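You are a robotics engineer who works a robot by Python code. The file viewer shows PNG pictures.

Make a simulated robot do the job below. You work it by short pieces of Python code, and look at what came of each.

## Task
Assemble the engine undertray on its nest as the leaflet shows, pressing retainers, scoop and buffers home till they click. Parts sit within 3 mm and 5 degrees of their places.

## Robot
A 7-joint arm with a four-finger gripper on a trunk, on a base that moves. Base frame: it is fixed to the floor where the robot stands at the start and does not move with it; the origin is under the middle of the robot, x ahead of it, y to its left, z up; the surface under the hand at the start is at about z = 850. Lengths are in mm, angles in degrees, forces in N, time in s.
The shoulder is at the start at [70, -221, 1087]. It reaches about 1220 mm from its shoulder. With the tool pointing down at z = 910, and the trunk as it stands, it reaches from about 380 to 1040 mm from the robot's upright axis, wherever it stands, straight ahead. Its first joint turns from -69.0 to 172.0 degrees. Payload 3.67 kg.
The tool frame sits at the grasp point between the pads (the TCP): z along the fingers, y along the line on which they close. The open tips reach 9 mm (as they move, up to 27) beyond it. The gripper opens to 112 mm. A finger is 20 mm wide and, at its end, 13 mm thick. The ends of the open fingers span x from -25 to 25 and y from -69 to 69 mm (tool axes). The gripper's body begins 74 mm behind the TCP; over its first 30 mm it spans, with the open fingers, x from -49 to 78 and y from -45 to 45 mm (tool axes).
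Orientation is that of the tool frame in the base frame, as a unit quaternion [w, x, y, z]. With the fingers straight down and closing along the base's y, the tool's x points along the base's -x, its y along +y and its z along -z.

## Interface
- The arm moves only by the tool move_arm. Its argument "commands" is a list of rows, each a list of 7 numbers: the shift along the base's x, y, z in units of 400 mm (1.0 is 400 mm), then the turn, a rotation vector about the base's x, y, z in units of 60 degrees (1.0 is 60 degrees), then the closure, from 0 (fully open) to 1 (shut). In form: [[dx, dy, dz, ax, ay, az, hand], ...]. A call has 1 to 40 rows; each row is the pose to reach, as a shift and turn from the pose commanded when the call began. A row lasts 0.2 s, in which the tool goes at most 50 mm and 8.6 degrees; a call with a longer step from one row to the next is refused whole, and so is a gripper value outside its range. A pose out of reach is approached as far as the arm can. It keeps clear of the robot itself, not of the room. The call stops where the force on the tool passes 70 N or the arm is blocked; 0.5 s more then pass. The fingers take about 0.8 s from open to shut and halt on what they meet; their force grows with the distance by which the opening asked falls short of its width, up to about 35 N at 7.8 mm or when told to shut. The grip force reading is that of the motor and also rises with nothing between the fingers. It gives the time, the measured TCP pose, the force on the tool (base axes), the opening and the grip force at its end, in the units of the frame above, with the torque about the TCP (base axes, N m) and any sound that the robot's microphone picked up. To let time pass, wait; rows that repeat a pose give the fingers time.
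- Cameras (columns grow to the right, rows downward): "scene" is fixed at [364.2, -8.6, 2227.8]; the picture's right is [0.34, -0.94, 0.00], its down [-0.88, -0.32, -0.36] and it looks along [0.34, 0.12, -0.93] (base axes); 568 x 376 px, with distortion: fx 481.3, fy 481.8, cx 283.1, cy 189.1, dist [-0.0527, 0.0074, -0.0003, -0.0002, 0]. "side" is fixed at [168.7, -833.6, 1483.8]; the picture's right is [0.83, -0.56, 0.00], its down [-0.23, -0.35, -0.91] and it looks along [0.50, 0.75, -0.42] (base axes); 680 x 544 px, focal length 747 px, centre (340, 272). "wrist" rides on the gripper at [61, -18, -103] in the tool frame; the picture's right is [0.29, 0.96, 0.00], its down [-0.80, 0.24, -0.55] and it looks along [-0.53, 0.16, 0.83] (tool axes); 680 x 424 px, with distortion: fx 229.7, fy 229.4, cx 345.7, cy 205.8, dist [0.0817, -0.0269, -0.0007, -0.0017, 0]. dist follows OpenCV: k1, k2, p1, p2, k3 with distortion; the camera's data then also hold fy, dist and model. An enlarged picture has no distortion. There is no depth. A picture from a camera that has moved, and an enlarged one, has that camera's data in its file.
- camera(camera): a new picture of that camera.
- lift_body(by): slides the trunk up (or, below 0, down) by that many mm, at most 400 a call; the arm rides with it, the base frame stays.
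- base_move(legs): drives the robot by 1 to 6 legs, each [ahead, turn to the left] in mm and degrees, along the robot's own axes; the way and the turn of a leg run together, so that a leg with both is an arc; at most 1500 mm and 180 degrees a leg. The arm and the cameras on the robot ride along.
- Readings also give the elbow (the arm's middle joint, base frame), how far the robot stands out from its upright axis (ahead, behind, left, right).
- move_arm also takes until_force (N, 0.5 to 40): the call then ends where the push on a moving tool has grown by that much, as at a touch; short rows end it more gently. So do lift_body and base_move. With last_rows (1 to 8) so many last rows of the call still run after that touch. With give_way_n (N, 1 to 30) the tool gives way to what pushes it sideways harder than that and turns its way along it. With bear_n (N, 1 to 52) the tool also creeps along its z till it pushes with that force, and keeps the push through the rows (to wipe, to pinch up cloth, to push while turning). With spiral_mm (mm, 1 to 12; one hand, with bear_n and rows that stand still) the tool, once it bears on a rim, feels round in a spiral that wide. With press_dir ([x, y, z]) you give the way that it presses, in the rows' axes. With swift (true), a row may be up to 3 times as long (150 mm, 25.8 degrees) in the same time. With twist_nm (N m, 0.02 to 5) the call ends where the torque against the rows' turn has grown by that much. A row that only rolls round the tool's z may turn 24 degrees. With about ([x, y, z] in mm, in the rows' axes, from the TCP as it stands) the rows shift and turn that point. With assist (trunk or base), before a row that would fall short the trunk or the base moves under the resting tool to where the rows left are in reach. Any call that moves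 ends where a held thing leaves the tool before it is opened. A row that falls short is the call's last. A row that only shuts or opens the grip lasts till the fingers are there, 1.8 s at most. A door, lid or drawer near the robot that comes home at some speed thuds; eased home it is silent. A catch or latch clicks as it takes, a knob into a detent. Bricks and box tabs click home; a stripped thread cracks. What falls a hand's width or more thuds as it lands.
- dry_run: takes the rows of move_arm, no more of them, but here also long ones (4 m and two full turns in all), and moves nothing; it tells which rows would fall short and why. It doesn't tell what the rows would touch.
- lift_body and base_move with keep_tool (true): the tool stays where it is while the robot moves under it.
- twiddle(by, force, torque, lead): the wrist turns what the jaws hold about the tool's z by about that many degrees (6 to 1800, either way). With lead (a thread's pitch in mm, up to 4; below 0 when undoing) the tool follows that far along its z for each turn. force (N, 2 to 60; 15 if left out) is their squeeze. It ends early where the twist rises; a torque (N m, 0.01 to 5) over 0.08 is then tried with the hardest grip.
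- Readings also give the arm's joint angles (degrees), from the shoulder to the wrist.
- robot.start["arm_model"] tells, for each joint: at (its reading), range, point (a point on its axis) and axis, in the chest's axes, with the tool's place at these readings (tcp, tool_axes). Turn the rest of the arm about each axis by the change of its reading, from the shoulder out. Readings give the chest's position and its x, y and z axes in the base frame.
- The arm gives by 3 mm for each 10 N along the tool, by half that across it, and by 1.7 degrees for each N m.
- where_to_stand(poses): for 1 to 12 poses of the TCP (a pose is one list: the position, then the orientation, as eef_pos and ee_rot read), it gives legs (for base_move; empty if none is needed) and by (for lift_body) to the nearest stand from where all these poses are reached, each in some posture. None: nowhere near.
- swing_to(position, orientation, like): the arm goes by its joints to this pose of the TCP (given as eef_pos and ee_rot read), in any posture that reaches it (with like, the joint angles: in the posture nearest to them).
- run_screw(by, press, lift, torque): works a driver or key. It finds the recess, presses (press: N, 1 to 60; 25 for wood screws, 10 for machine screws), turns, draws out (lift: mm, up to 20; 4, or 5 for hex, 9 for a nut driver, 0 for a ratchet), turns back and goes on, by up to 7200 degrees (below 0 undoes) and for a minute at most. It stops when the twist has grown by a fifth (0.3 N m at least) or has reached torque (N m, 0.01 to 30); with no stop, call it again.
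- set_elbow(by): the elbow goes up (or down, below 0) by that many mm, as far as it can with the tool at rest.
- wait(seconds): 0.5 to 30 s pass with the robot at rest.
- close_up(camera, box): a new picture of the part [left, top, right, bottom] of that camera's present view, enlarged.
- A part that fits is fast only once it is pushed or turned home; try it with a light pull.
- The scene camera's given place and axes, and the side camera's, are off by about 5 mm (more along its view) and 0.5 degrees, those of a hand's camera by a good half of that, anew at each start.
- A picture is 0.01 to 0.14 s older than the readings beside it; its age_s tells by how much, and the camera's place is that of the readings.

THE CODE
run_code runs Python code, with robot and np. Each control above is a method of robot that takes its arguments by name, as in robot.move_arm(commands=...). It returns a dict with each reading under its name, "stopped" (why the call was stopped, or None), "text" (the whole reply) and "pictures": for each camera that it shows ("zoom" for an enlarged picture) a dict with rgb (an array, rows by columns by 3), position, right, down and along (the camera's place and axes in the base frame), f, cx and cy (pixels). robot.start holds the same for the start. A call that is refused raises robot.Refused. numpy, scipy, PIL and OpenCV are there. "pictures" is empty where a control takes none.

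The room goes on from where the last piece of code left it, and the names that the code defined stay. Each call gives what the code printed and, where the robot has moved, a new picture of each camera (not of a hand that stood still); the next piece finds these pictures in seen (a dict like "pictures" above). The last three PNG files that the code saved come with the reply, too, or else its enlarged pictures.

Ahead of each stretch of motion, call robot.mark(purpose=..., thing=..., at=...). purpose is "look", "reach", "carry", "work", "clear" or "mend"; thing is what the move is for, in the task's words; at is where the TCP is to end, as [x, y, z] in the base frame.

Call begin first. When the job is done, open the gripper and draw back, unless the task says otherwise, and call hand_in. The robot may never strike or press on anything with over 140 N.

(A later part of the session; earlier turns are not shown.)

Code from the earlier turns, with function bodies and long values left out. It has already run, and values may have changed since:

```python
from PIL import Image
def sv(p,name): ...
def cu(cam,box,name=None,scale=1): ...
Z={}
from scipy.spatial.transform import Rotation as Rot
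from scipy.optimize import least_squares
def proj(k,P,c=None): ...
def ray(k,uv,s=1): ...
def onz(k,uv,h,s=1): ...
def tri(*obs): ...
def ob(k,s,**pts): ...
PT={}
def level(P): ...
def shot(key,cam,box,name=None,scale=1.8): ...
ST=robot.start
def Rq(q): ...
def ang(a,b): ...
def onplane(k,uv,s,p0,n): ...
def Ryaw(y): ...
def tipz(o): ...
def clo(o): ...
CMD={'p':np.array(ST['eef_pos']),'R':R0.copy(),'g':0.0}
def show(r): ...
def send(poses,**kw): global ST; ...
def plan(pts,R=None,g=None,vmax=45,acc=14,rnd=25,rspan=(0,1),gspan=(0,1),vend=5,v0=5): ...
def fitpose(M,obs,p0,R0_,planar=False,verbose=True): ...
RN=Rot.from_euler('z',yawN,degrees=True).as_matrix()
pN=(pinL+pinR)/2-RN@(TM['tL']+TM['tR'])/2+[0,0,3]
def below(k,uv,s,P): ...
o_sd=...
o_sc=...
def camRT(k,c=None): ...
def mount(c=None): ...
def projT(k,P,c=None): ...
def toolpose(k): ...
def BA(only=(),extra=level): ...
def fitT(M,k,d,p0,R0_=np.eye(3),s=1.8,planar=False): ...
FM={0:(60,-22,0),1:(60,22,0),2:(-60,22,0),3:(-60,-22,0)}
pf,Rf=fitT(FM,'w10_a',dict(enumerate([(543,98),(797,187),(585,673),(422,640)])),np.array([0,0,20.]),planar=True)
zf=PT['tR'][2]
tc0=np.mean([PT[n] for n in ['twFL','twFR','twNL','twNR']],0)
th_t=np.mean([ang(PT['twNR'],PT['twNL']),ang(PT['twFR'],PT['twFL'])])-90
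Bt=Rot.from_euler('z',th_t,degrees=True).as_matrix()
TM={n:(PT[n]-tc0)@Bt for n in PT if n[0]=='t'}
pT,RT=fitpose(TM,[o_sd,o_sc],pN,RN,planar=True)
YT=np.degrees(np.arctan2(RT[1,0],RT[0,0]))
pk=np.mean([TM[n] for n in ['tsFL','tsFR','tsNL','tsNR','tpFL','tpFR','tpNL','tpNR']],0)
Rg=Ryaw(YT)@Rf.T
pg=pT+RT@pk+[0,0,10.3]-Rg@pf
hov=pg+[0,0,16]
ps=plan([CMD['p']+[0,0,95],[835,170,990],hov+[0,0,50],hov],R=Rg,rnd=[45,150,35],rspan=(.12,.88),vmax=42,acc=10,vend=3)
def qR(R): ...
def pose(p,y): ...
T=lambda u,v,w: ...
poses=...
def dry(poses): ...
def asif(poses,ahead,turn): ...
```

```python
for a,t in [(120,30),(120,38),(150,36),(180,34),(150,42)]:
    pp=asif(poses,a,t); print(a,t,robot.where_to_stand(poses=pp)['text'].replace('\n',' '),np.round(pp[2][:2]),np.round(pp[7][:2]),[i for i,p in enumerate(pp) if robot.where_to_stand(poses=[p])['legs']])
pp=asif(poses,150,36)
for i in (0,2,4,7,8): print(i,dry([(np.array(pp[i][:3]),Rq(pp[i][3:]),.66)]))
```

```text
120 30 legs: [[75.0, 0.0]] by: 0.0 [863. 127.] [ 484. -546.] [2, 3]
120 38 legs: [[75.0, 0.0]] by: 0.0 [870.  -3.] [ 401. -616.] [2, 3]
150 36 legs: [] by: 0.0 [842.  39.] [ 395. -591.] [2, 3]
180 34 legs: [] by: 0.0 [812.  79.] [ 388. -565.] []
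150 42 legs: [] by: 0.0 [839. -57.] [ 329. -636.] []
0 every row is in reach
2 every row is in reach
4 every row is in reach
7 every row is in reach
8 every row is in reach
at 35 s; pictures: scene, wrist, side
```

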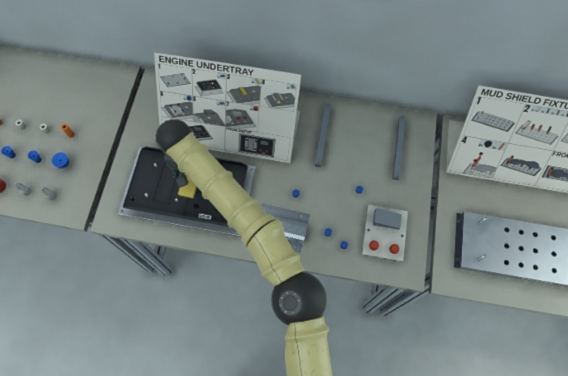

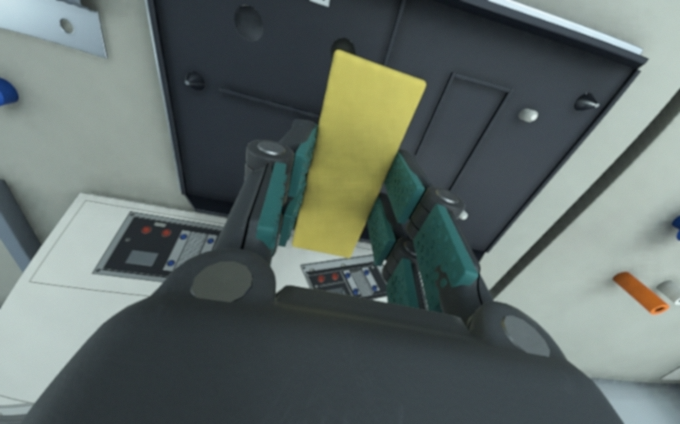

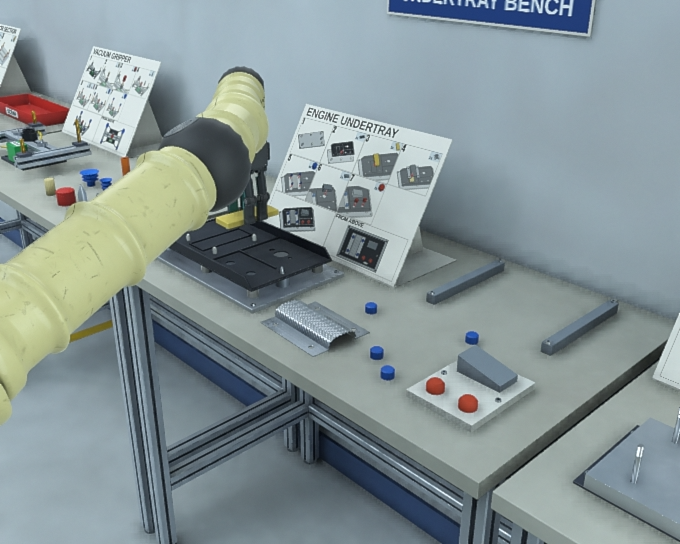

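```python
pp=asif(poses,120,32)
ok=[dry([(np.array(pp[i][:3]),Rq(pp[i][3:]),.66)]) for i in range(len(pp))]; print(ok)
if all(o.startswith('every') for o in ok):
    robot.mark(purpose='carry',thing='foam pad',at=list(pg))
    ST=robot.base_move(legs=[[120,32]],keep_tool=True); print(ST['text'])
```

```text
['every row is in reach', 'every row is in reach', 'every row is in reach', 'every row is in reach', 'every row is in reach', 'every row is in reach', 'every row is in reach', 'every row is in reach', 'every row is in reach', 'every row is in reach']
clock: 40.2
eef_pos: [781.0, 408.4, 985.4]
ee_rot: [-0.002, -0.062, 0.998, 0.001]
ft_force: [-0.2, -0.1, -0.1]
wrist_torque: [0.01, -0.03, 0.0]
opening: 44.0
grasp_force: 20.2
joint angles: [117.4, 26.5, 65.7, 94.7, -65.9, -77.7, 84.8]
elbow: [760.4, -63.2, 1294.3]
trunk travel left (down, up): [-535.0, 305.0]
robot x, y, heading: [113.1, 33.1, 31.6]
stands out: [826.0, 280.0, 300.0, 516.0]
chest position: [112.6, 31.5, 1086.7]
chest axes: [[0.8514, 0.5245, -0.0005], [-0.5245, 0.8514, 0.0003], [0.0006, 0.0, 1.0]]
at 40 s; pictures: scene, wrist, side
```

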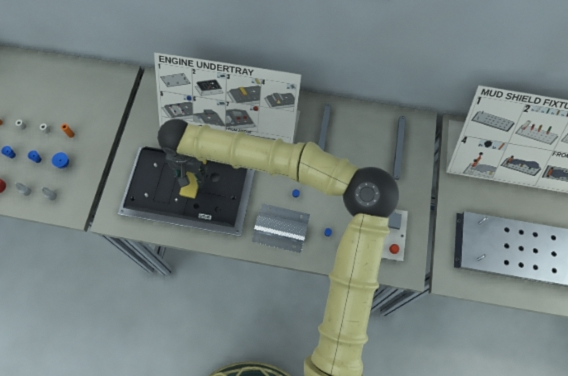

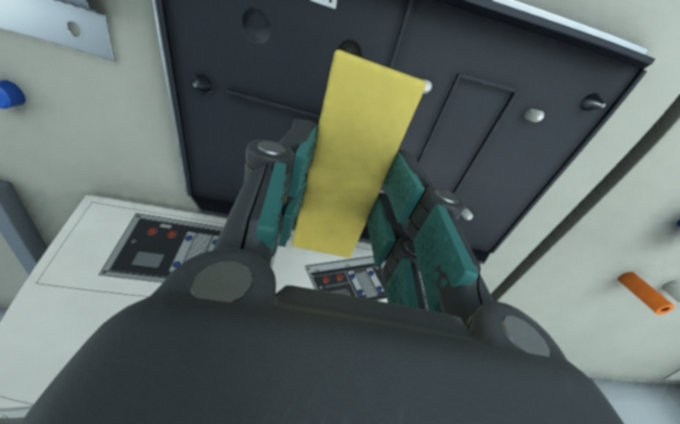

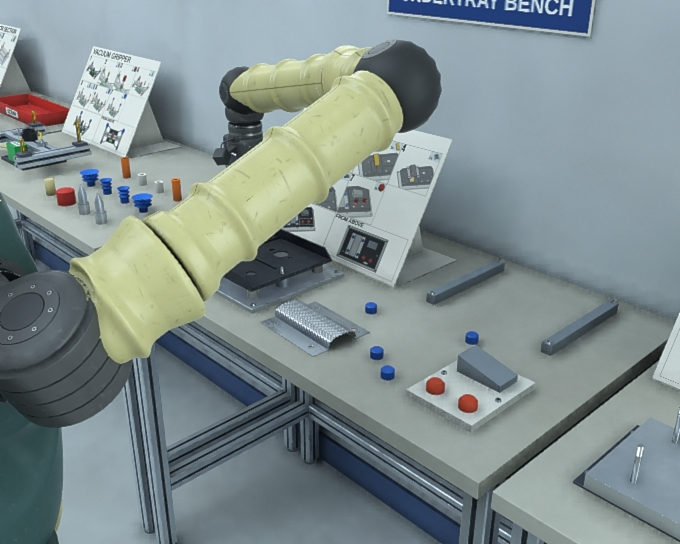

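```python
shot('w12_a','wrist',[170,0,550,290])
CMD['p']=(np.array(ST['eef_pos'])+toolpose('w12_a')[0])/2; CMD['R']=Rq(ST['ee_rot'])
def go(ps,**kw):
    t=dry(ps)
    if not t.startswith('every'): raise Exception(t)
    r=send(ps,**kw); print('cmd',CMD['p']); return r
robot.mark(purpose='carry',thing='foam pad',at=list(pg))
go(plan([hov+[0,0,35],hov],R=Rg,rnd=35,vmax=30,acc=8,vend=2))
shot('w13_a','wrist',[190,0,570,290],'c.png')
shot('f13_sc','scene',[125,150,220,213],'a.png',2)
print(toolpose('w13_a')[0])
```

```text
t 42.2 pos [759.4, 500.4, 930.6] yaw 9.40 zaxis [0.46 0.04] F [0.0, -0.2, -0.4] T [0.01, -0.01, 0.02] open 44.0 gf 20.4 stop None
   joint angles: [112.0, 16.4, 65.7, 86.0, -67.3, -75.1, 84.4]
   joints allow a turn about the tool's z of: [130.0, -260.0]
cmd [760.3  501.51 930.21]
[759.89 502.41 930.82]
at 42 s; pictures: scene, wrist, side, c.png, a.png
```

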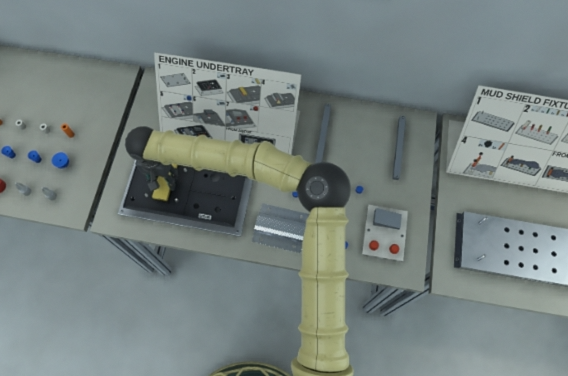

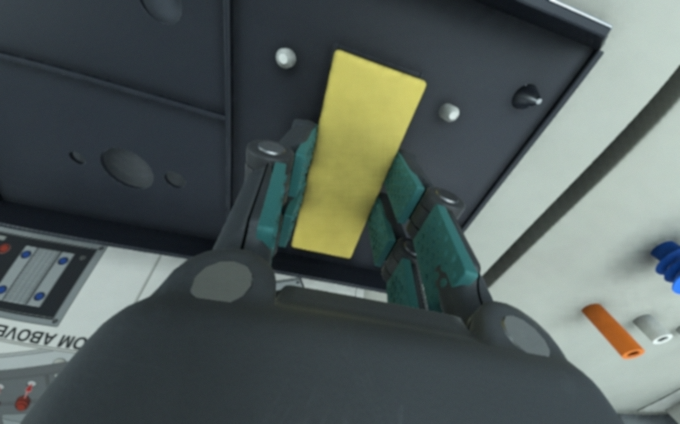

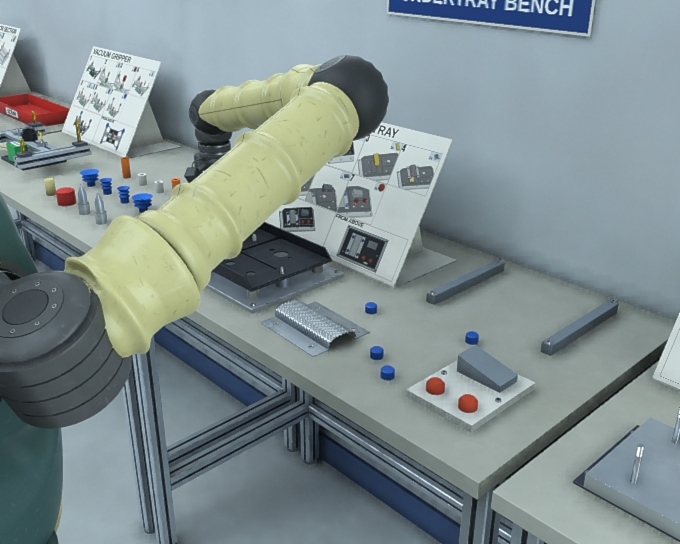

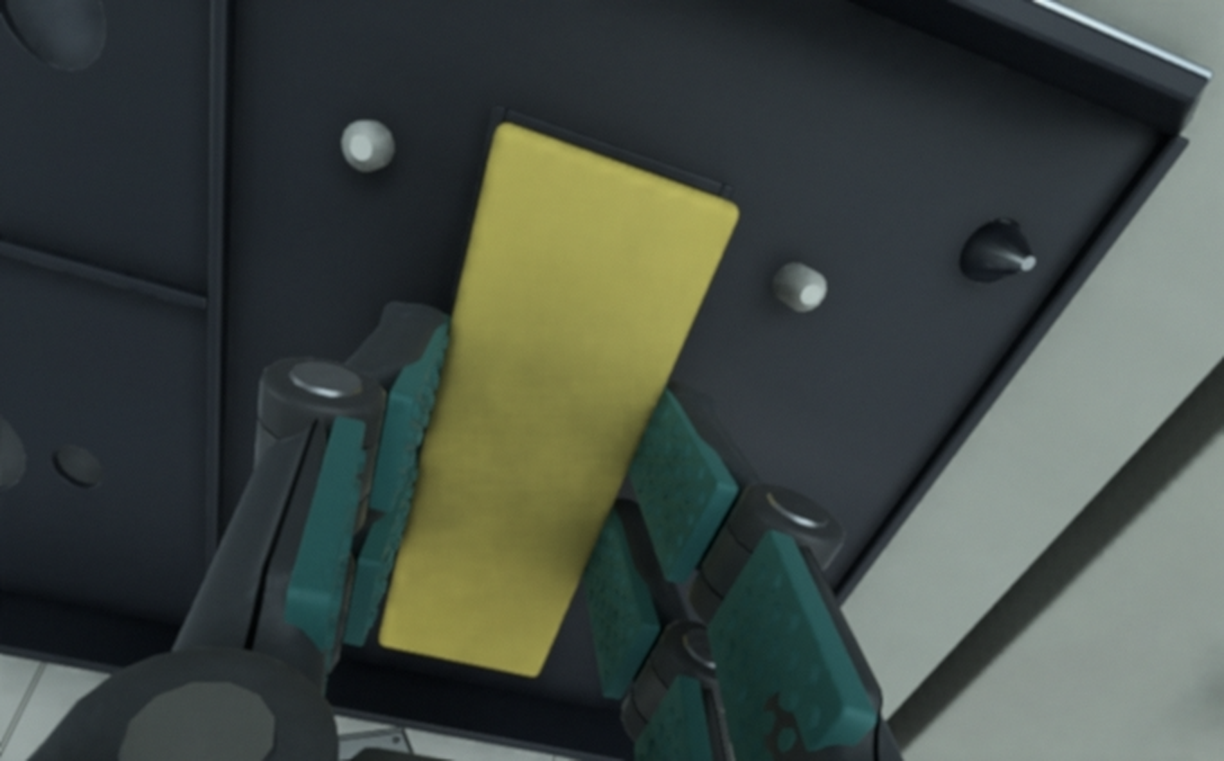

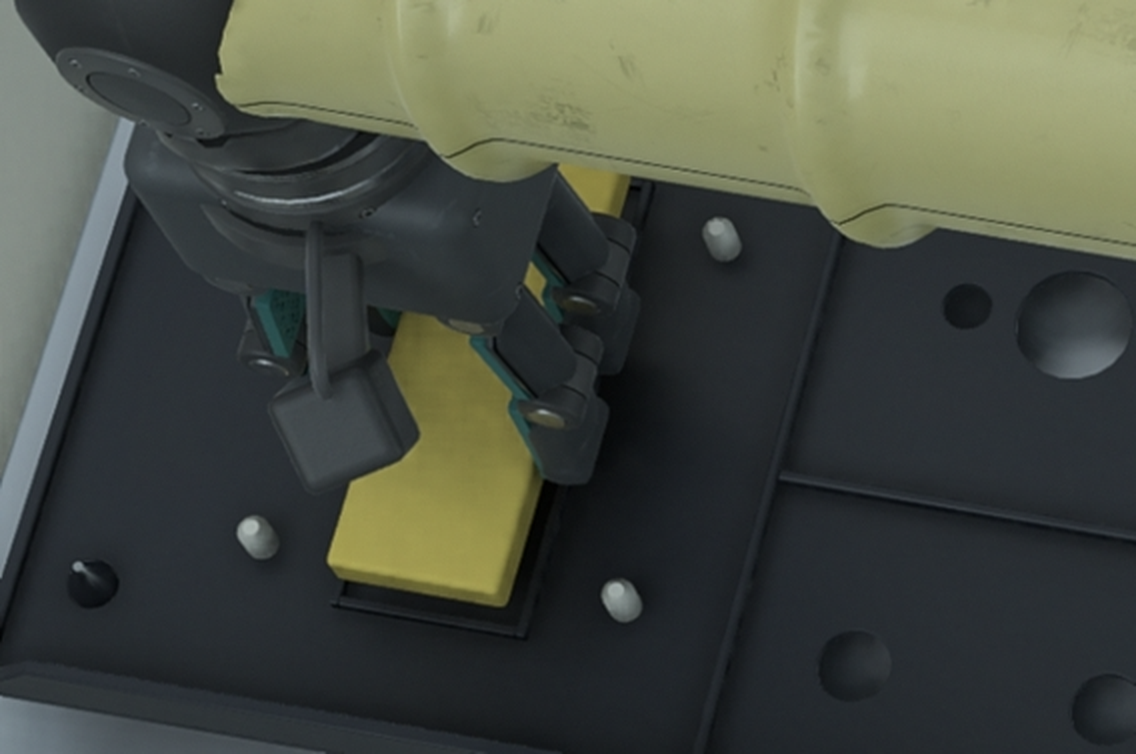

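```python
TM['pinL']=TM['tL']+[0,0,12.2]; TM['pinR']=TM['tR']+[0,0,12.2]
def locate(*views,free=False):
    # true tool pose (world) from tray features seen by the wrist camera
    t0,R_=toolpose(views[0][0])
    def f(x):
        R=Rot.from_rotvec(np.radians(x[3:])).as_matrix()@R_
        return np.concatenate([projT(k,(pT+RT@TM[n]-t0-x[:3])@R)-np.array(uv)/1.8 for k,d in views for n,uv in d.items()]+[x[3:]/(1 if free else .15),x[:3]/3])
    r=least_squares(f,np.zeros(6),loss='soft_l1',f_scale=1.5)
    print('locate: res',r.fun[:-6].round(1),'dx',r.x)
    return t0+r.x[:3],Rot.from_rotvec(np.radians(r.x[3:])).as_matrix()@R_
v=('w13_a',dict(tsNR=(360,149),tsNL=(813,294),pinL=(1028,263),ta=(77,466),tpNR=(493,106),tpNL=(735,185)))
for fr in (True,False):
    t,R=locate(v,free=fr)
    pf,Rf=fitT(FM,'w13_a',dict(enumerate([(497,118),(743,203),(541,678),(377,645)])),np.array([0,0,20.]),planar=True)
    print('foam centre in tray',(t+R@pf-pT)@RT,'target',pk,'rot',np.degrees(Rot.from_matrix(R@Rf@Ryaw(YT).T).as_rotvec()))
```

```text
locate: res [-0.5 -1.   0.7  0.   0.1 -0.3  0.3  0.3  0.9 -0.3 -3.2  1.9] dx [-0.78 -3.1   0.54  0.36 -0.67  0.02]
in tool: res 1.1 p [ 0.03 -0.04 18.12] rot [ 0.    0.   -0.42]
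foam centre in tray [-2.23 60.39 28.17] target [-0.67 62.05  0.  ] rot [ 0.35 -0.93 -0.14]
locate: res [-0.2 -1.2  0.7 -0.2 -0.1 -0.5  0.1  0.8  1.  -0.1 -3.4  2. ] dx [-0.38 -2.84  0.28 -0.03 -0.05  0.03]
in tool: res 1.1 p [ 0.03 -0.04 18.12] rot [ 0.    0.   -0.42]
foam centre in tray [-2.   60.49 27.91] target [-0.67 62.05  0.  ] rot [-0.04 -0.31 -0.13]
at 42 s; pictures: none, as the robot has not moved
```

```python
e=RT@np.array([1.4,1.7,0])
tgt=CMD['p']+e+[0,0,-17.3]
robot.mark(purpose='carry',thing='foam pad',at=list(tgt))
send(plan([CMD['p']+e+[0,0,-6],tgt],R=Rot.from_rotvec(np.radians([0,.35,.15])).as_matrix()@CMD['R'],rspan=(0,.4),vmax=4,acc=1.2,rnd=3,v0=2,vend=1),until_force=4); print(CMD['p'])
shot('w14_a','wrist',[190,0,570,290],'c.png')
shot('f14_sc','scene',[125,150,220,213],'a.png',2)
```

```text
t 43.9 pos [758.6, 502.2, 917.5] yaw 9.87 zaxis [-0.33 -0.14] F [-0.4, -0.1, 0.3] T [-0.02, 0.07, -0.03] open 44.0 gf 21.2 stop stopped in row 6: the force on the tool changed by as much as was asked; the commanded pose now lies on the row's line, as far along as the tool got
   joint angles: [111.3, 16.0, 65.1, 85.8, -67.1, -74.3, 83.7]
   joints allow a turn about the tool's z of: [130.0, -260.0]
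   stopped in row 6: the force on the tool changed by as much as was asked; the commanded pose now lies on the row's line, as far along as the tool got
[758.6 502.2 917.5]
at 44 s; pictures: scene, wrist, side, c.png, a.png
```

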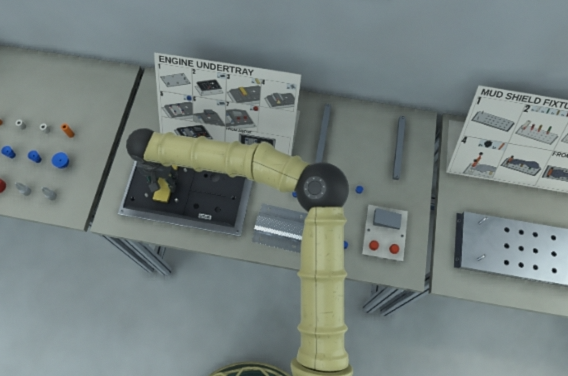

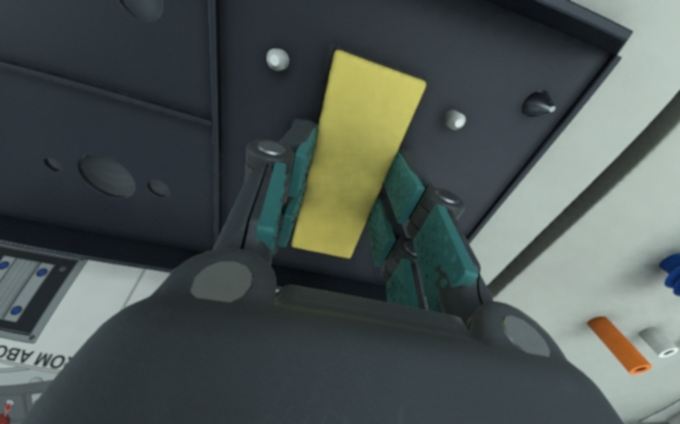

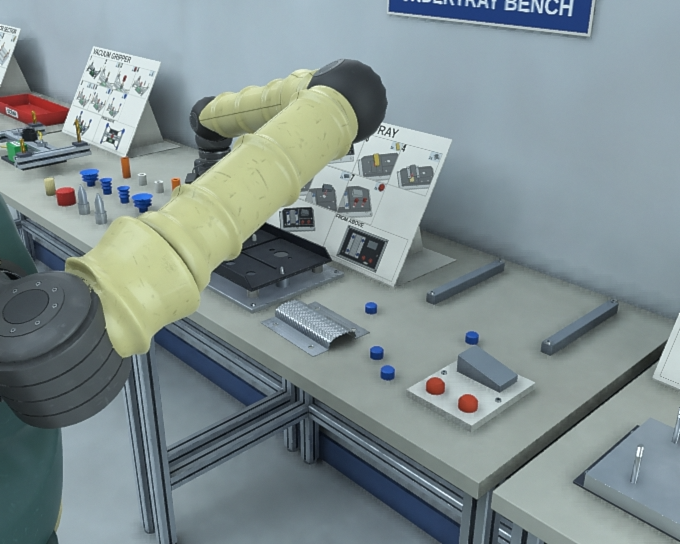

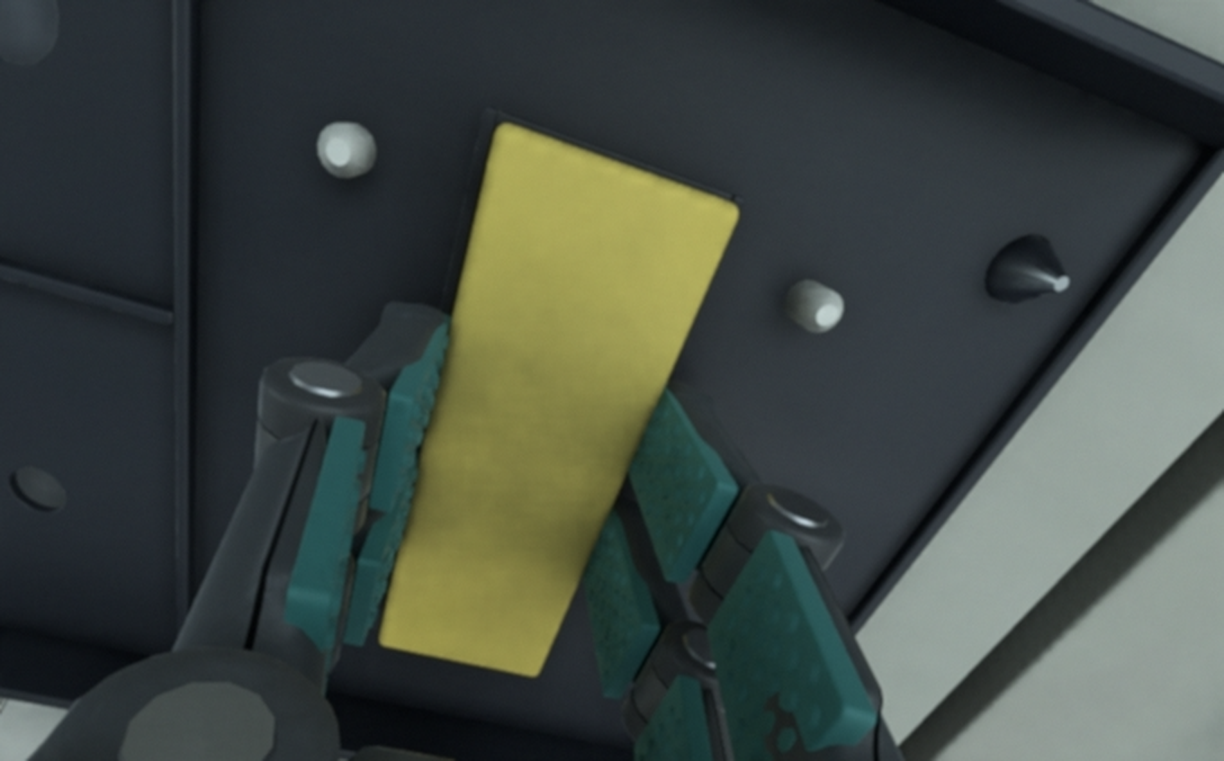

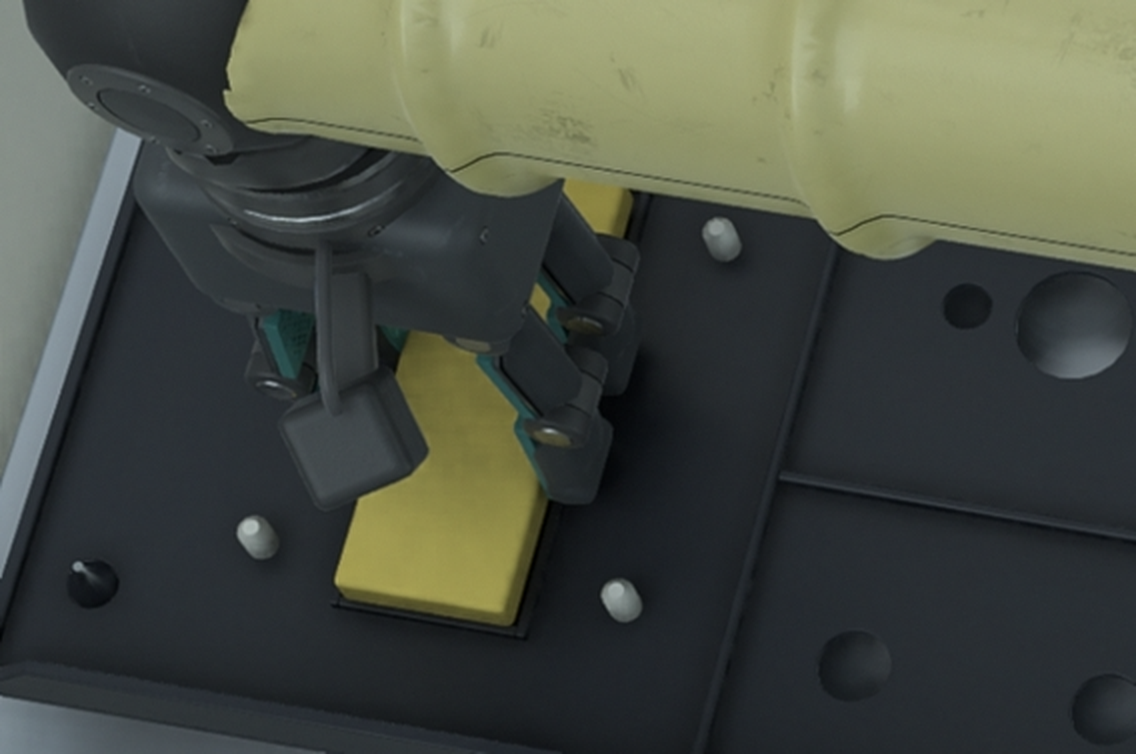

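```python
v=('w14_a',dict(tsNR=(338,153),tsNL=(828,314),pinL=(1061,283),ta=(38,489),tpNR=(484,108)))
t,R=locate(v)
print('foam centre in tray',(t+R@pf-pT)@RT,'target',pk,'rot',np.degrees(Rot.from_matrix(R@Rf@Ryaw(YT).T).as_rotvec()))
print([ (t+R@(pf+Rf@(np.array(FM[i])+[0,0,10]))-pT)@RT for i in range(4)])
# the rim, from the earlier side enlargement
for nm,uv in dict(oNL=(206,527),oNR=(357,602),oFR=(900,424),oFL=(742,357),iNL=(226,526),iFL=(742,363),iFR=(880,423)).items(): print(nm,(onz('f11_sd',uv,pT[2]+3,1.8)-pT)@RT)
for nm,uv in dict(sNL=(198,431),sNR=(482,572),sFR=(913,433)).items(): print(nm,(onz('f11_sd',uv,pT[2]+12.2,1.8)-pT)@RT)
z=shot('w14_b','wrist',[320,35,435,105]); im=np.clip((z['rgb']/255.)**0.5*300,0,255).astype('uint8'); Image.fromarray(im).resize((1224,761),Image.LANCZOS).save('a.png')
```

```text
locate: res [-0.7 -0.8  0.7  0.1 -0.8 -0.3  0.1  0.7  0.6  0.5] dx [ 0.27 -1.65 -0.4  -0.05 -0.05  0.04]
foam centre in tray [-2.92 62.07 15.38] target [-0.67 62.05  0.  ] rot [-0.23  0.25  0.35]
[array([-62.84,  39.67,   5.76]), array([-63.11,  83.67,   5.61]), array([56.89, 84.4 ,  5.01]), array([57.16, 40.4 ,  5.15])]
oNL [-63.93  86.85   3.  ]
oNR [-63.47  37.28   3.  ]
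oFR [63.79 38.7   3.  ]
oFL [62.57 88.46  3.  ]
iNL [-60.9   84.69   3.  ]
iFL [60.62 85.84  3.  ]
iFR [61.26 41.77  3.  ]
sNL [-50.28 109.14  12.2 ]
sNR [-50.41  14.93  12.2 ]
sFR [49.18 14.94 12.2 ]
at 44 s; pictures: a.png
```

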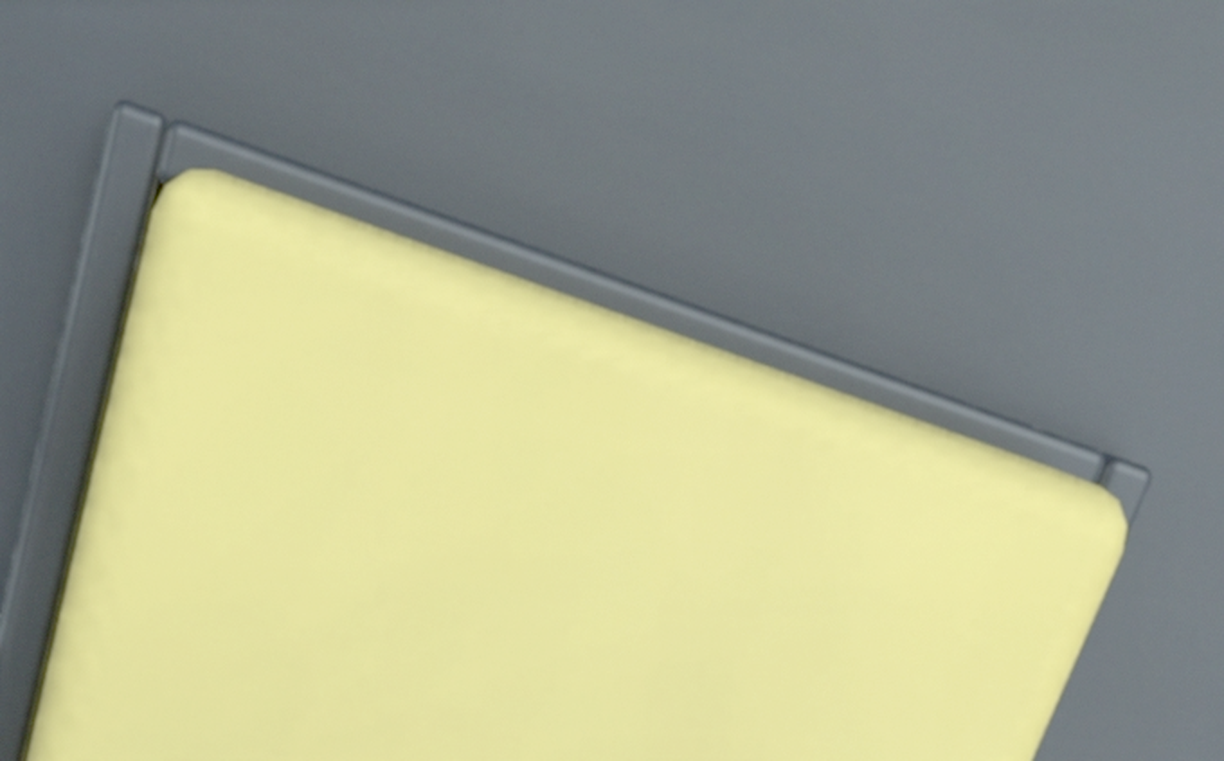

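```python
e=RT@np.array([2.3,0.1,0]); p=CMD['p'].copy()
robot.mark(purpose='carry',thing='foam pad',at=list(p+e+[0,0,-3.5]))
send([(p+a*e+[0,0,b],CMD['R'],CMD['g']) for a,b in [(.5,0.2),(1,0),(1,-.7),(1,-1.5),(1,-2.3),(1,-3),(1,-3.6)]],until_force=4); print(CMD['p'])
shot('w15_a','wrist',[190,0,570,290],'c.png')
def bright(z,name,g=.5): 
    im=np.clip((z['rgb']/255.)**g*280,0,255).astype('uint8'); s=1.8 if im.shape[1]==680 else 2; Image.fromarray(im).resize((int(im.shape[1]*s),int(im.shape[0]*s)),Image.LANCZOS).save(name)
bright(shot('w15_b','wrist',[320,35,435,105]),'a.png')
```

```text
t 45.4 pos [759.9, 502.5, 916.7] yaw 9.87 zaxis [-0.1  -0.12] F [-1.8, 1.6, 2.5] T [0.08, -0.02, 0.01] open 44.0 gf 20.3 stop None
   joint angles: [111.2, 16.0, 64.9, 85.4, -67.2, -74.0, 83.4]
   joints allow a turn about the tool's z of: [130.0, -260.0]
[760.85 502.7  913.9 ]
at 45 s; pictures: scene, wrist, side, c.png, a.png
```

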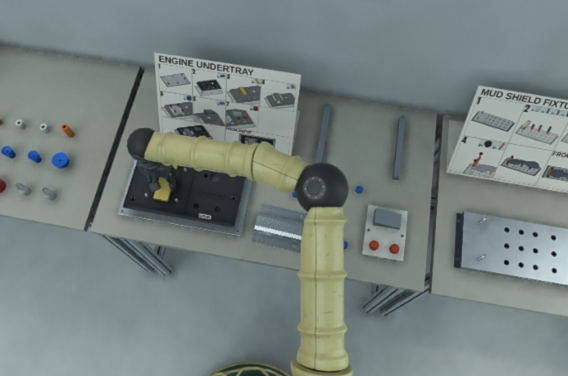

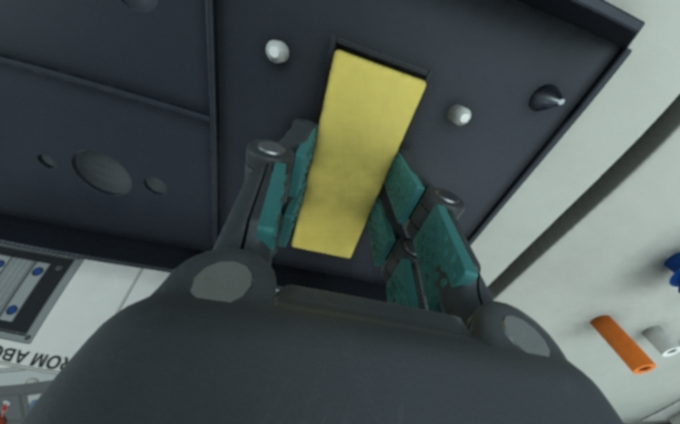

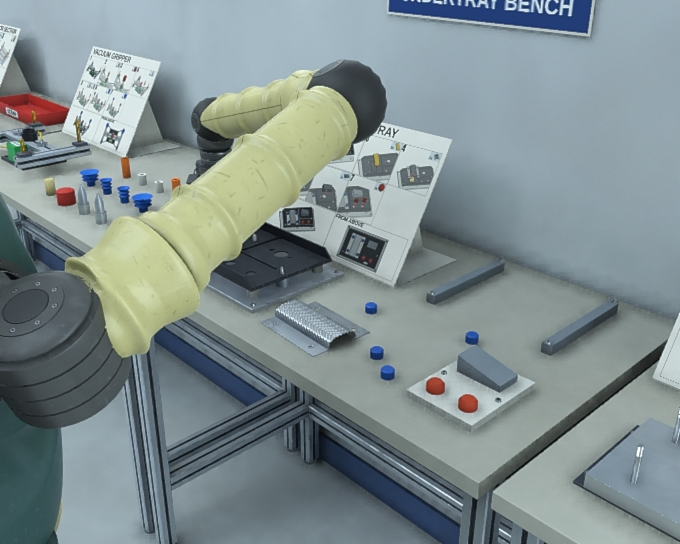

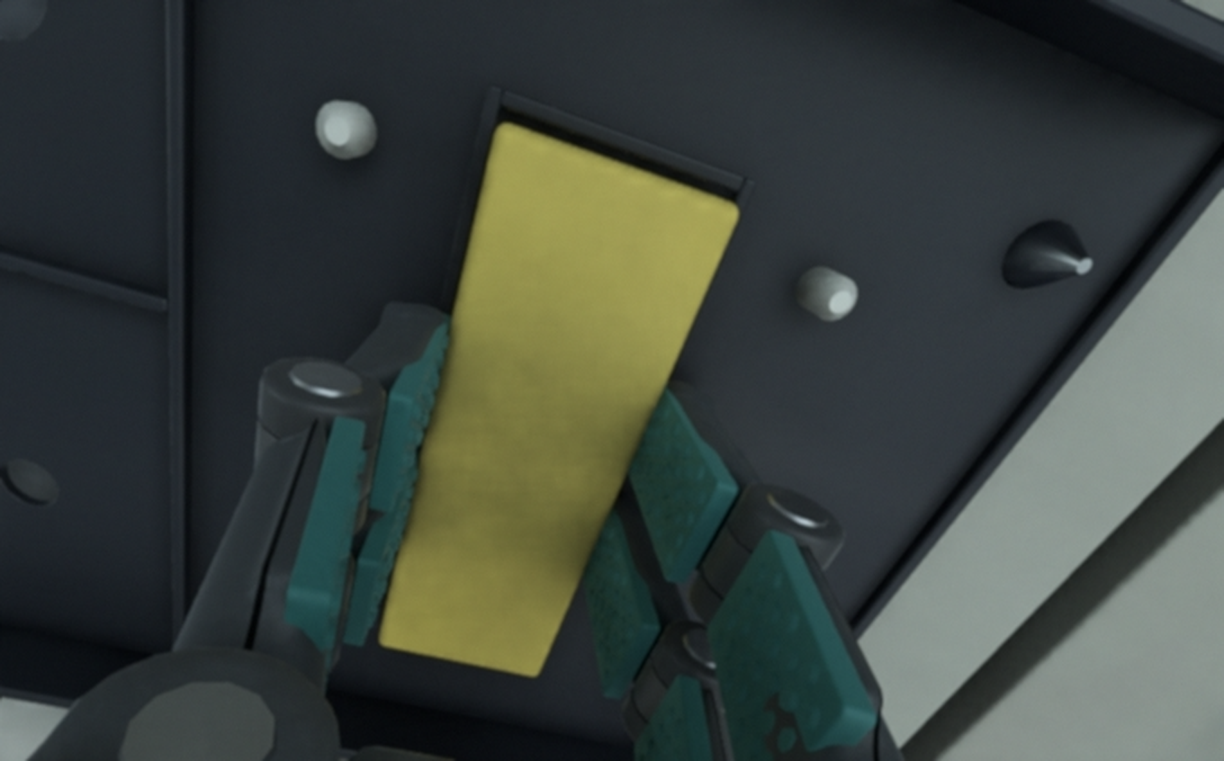

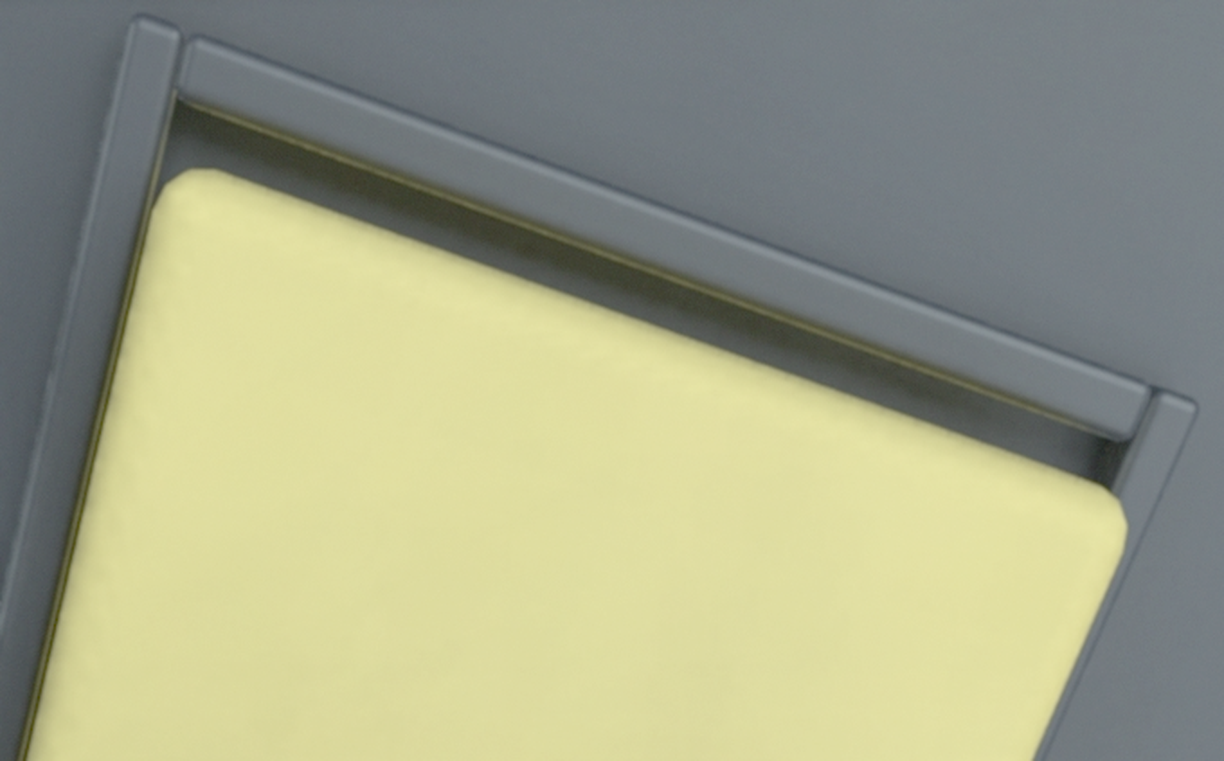

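```python
v=('w15_a',dict(tsNR=(337,133),tsNL=(842,301),pinL=(1084,265),ta=(30,481),tpNR=(490,85)))
t,R=locate(v)
print('foam centre in tray',(t+R@pf-pT)@RT,'target',pk,'rot',np.degrees(Rot.from_matrix(R@Rf@Ryaw(YT).T).as_rotvec()))
print([ (t+R@(pf+Rf@(np.array(FM[i])+[0,0,10]))-pT)@RT for i in range(4)])
def intray(k,uv,h,t,R,s=1.8):
    Rm,tm=mount(); z=Z[k]; uv=np.array(uv,float)/s; d=RT.T@R@Rm@np.array([(uv[0]-z['cx'])/z['f'],(uv[1]-z['cy'])/z['f'],1]); o=(t+R@tm-pT)@RT
    return o+d*(h-o[2])/d[2]
print('inner corners',intray('w15_b',(177,100),3,t,R),intray('w15_b',(1125,445),3,t,R),'outer',intray('w15_b',(128,10),3,t,R),intray('w15_b',(1200,400),3,t,R))
bright(shot('f15_sc','scene',[125,150,220,213]),'a.png',.6)
```

```text
locate: res [-0.5 -2.   1.3 -0.6 -0.9  1.   0.6  1.2 -0.1  0.4] dx [ 0.62 -1.58  0.18 -0.03 -0.04  0.01]
foam centre in tray [ 0.4  61.97 13.24] target [-0.67 62.05  0.  ] rot [-0.08  0.05  0.34]
[array([-59.48,  39.6 ,   3.33]), array([-59.74,  83.6 ,   3.28]), array([60.26, 84.31,  3.14]), array([60.52, 40.31,  3.2 ])]
inner corners [-61.17  39.63   3.  ] [-61.01  85.01   3.  ] outer [-63.61  36.8    3.  ] [-63.63  87.45   3.  ]
at 45 s; pictures: a.png
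```

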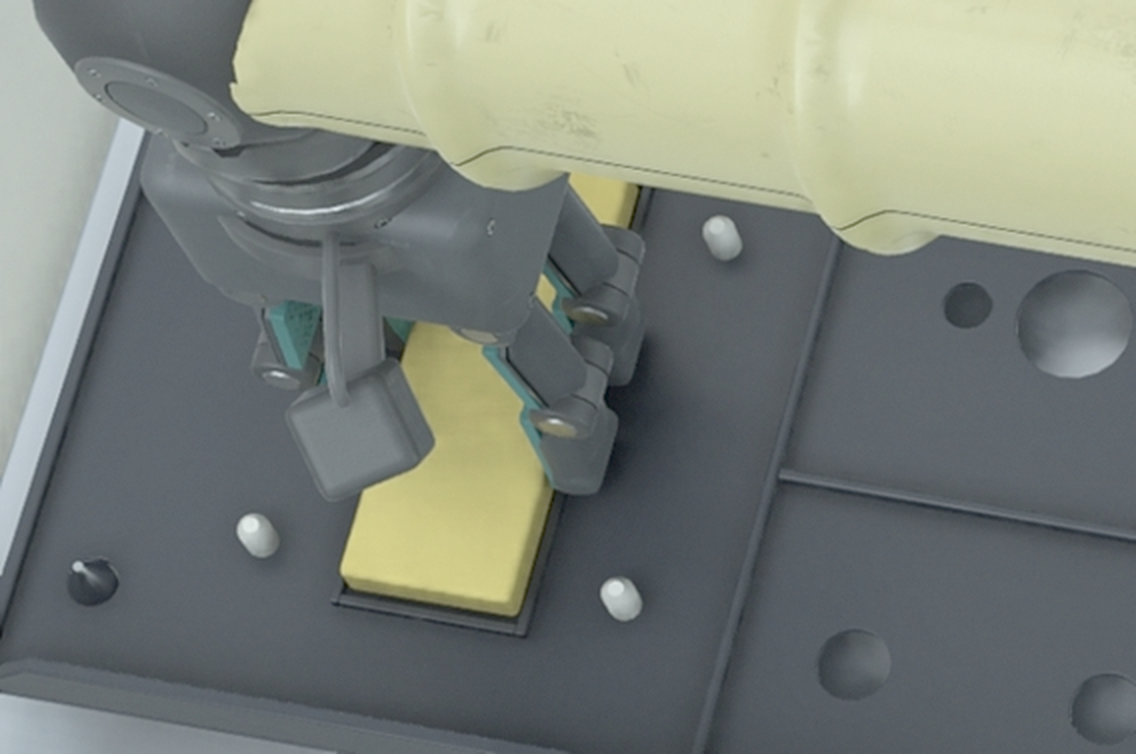

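```python
ODO=np.array([0.2,-1.9,0])   # true = reading + ODO
sc=np.mean([PT[n] for n in ['hNL','hNR','hFL','hFR']],0); sy=np.mean([ang(PT['hNR'],PT['hNL']),ang(PT['hFR'],PT['hFL']),ang(PT['cNR'],PT['cNL']),ang(PT['cFR'],PT['cFL'])]); print(sc,sy)
robot.mark(purpose='clear',thing='foam pad',at=list(CMD['p']+[0,0,60]))
send([(CMD['p']+RT@np.array([-.6,.3,.5]),CMD['R'],clo(54))])
pre=sc-ODO+[0,0,18+23+14]
robot.mark(purpose='reach',thing='heat shield',at=list(sc+[0,0,27]))
go(plan([CMD['p']+[0,0,60],pre+[0,0,65],pre],R=Ryaw(sy-180),g=clo(76),rnd=[30,45],rspan=(.1,.9),gspan=(.15,.8),vend=3,acc=12))
shot('w16_a','wrist',[170,0,560,280],'c.png')
bright(shot('f16_sc','scene',[125,150,220,213]),'a.png',.6)
print(toolpose('w16_a')[0])
```

```text
[758.46 131.99 851.71] 96.50019727503235
t 46.0 pos [760.4, 502.3, 916.3] yaw 9.87 zaxis [-0.1  -0.12] F [-0.2, -0.6, 0.2] T [-0.03, 0.03, 0.01] open 54.2 gf 0.0 stop None
   joint angles: [111.2, 16.0, 64.9, 85.5, -67.2, -74.0, 83.4]
   joints allow a turn about the tool's z of: [130.0, -260.0]
t 49.9 pos [759.4, 131.0, 908.3] yaw -83.51 zaxis [ 0.09 -0.08] F [-0.3, 0.2, 0.6] T [-0.01, 0.01, 0.01] open 74.3 gf 0.0 stop None
   joint angles: [135.3, 50.5, 40.0, 124.0, -72.8, -66.0, 172.7]
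   joints allow a turn about the tool's z of: [0.0, -340.0]
cmd [758.26 133.89 906.71]
[759.7  130.48 908.65]
at 50 s; pictures: scene, wrist, side, c.png, a.png
```

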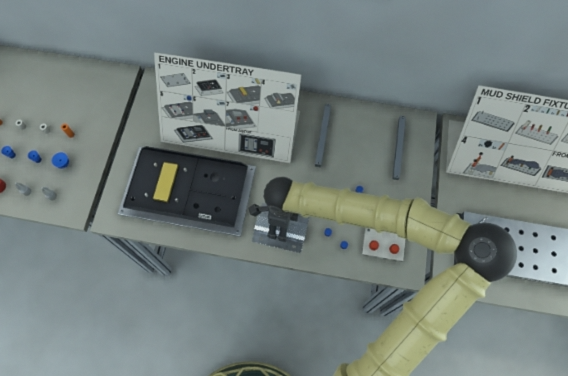

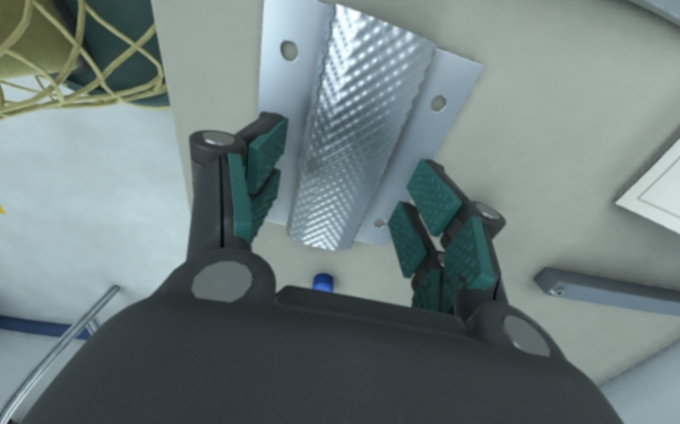

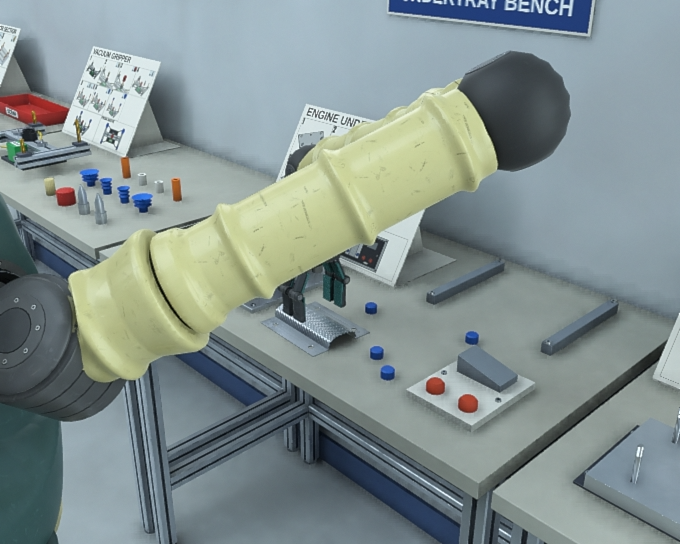

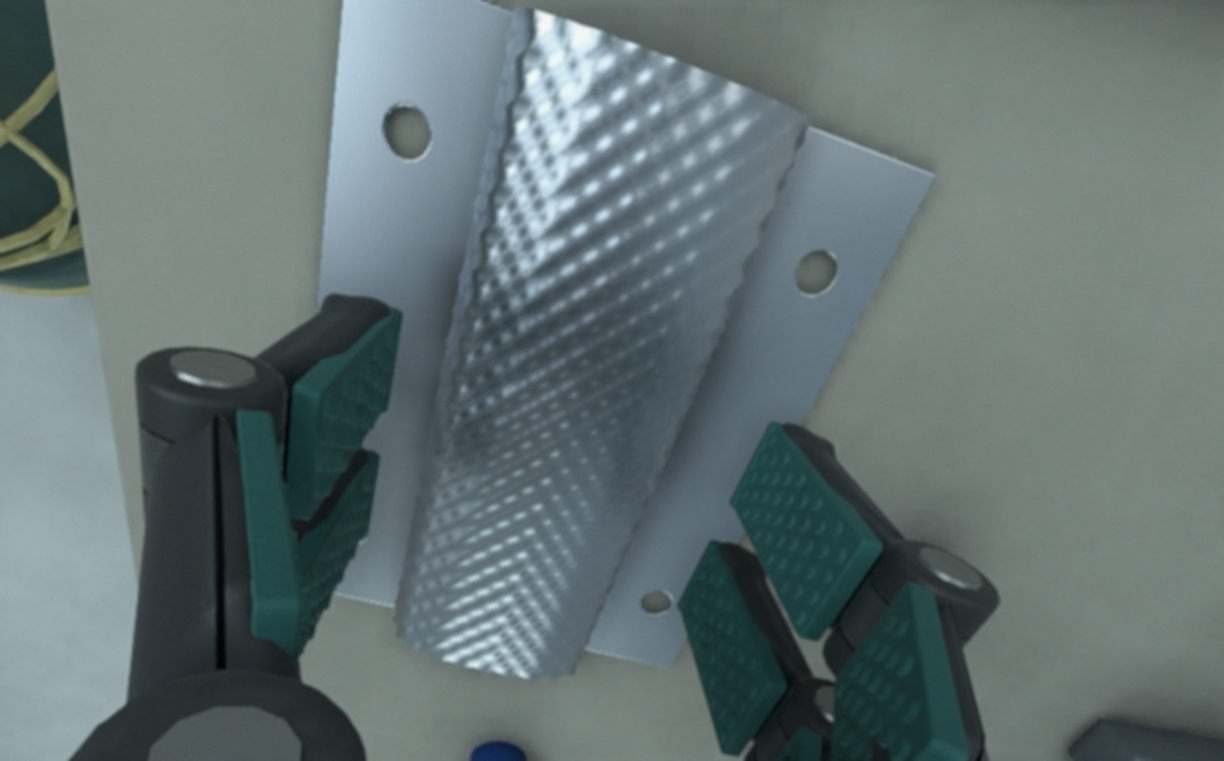

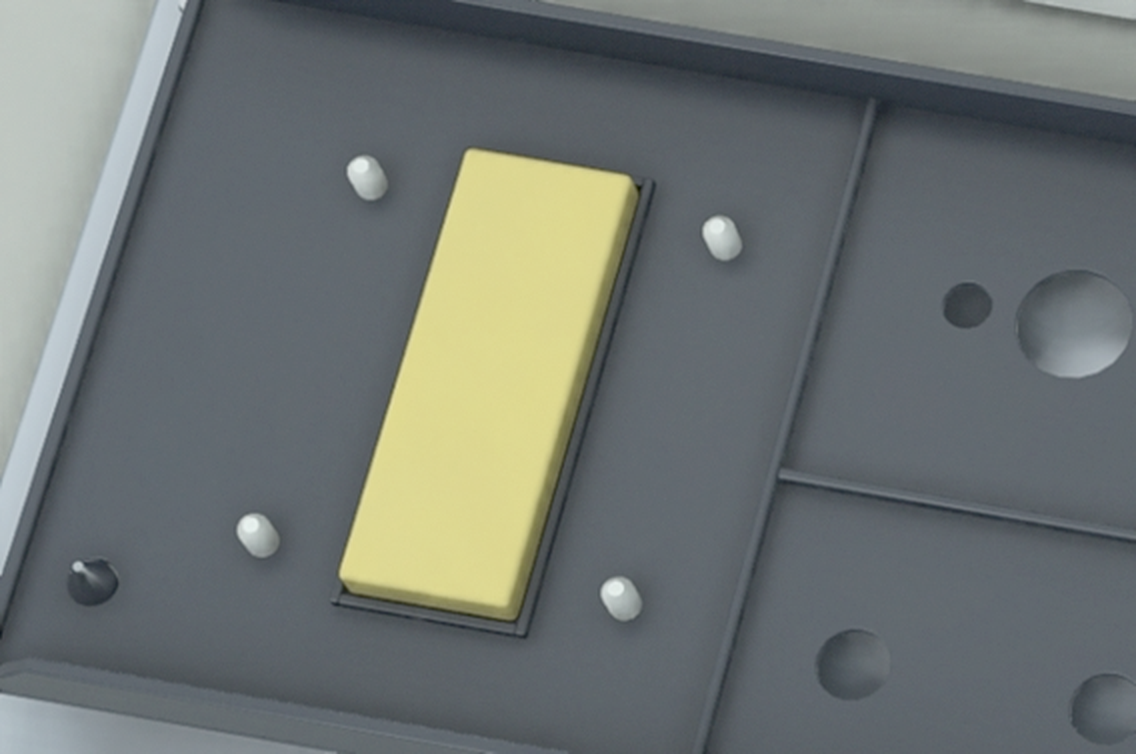

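```python
print(ST['elbow'])
print([(onz('f16_sc',uv,pT[2]+10.5,2)-pT)@RT for uv in [(467,147),(634,176),(510,604),(337,577)]])
SM={'hNL':(49.8,-46.9,0),'hFL':(49.8,46.9,0),'hFR':(-49.8,46.9,0),'hNR':(-49.8,-46.9,0),'cFL':(74.5,61.8,0),'cFR':(-74.5,61.8,0),'cNL':(74.5,-61.8,0)}
ps_,Rs_=fitT(SM,'w16_a',dict(hNL=(407,132),hFL=(816,273),hFR=(656,602),cFL=(936,175),cFR=(671,666)),np.array([0,0,56.]),planar=True)
```

```text
[717.7, -309.5, 1313.3]
[array([60.68, 84.31, 10.5 ]), array([60.43, 40.18, 10.5 ]), array([-57.97,  40.72,  10.5 ]), array([-58.72,  84.88,  10.5 ])]
in tool: res 0.8 p [ 0.67 -0.53 56.69] rot [0.   0.   0.02]
at 50 s; pictures: none, as the robot has not moved
```

```python
def avgshot(key,cam,box,n=4):
    ims=[shot(key,cam,box)['rgb'].astype(float) for _ in range(n)]; Z[key]['rgb']=np.mean(ims,0); return Z[key]
bright(avgshot('f16b_sc','scene',[158,156,188,176]),'a.png',.6)
bright(avgshot('f16c_sc','scene',[146,188,176,208]),'b.png',.6)
```

```text
at 50 s; pictures: a.png, b.png
```

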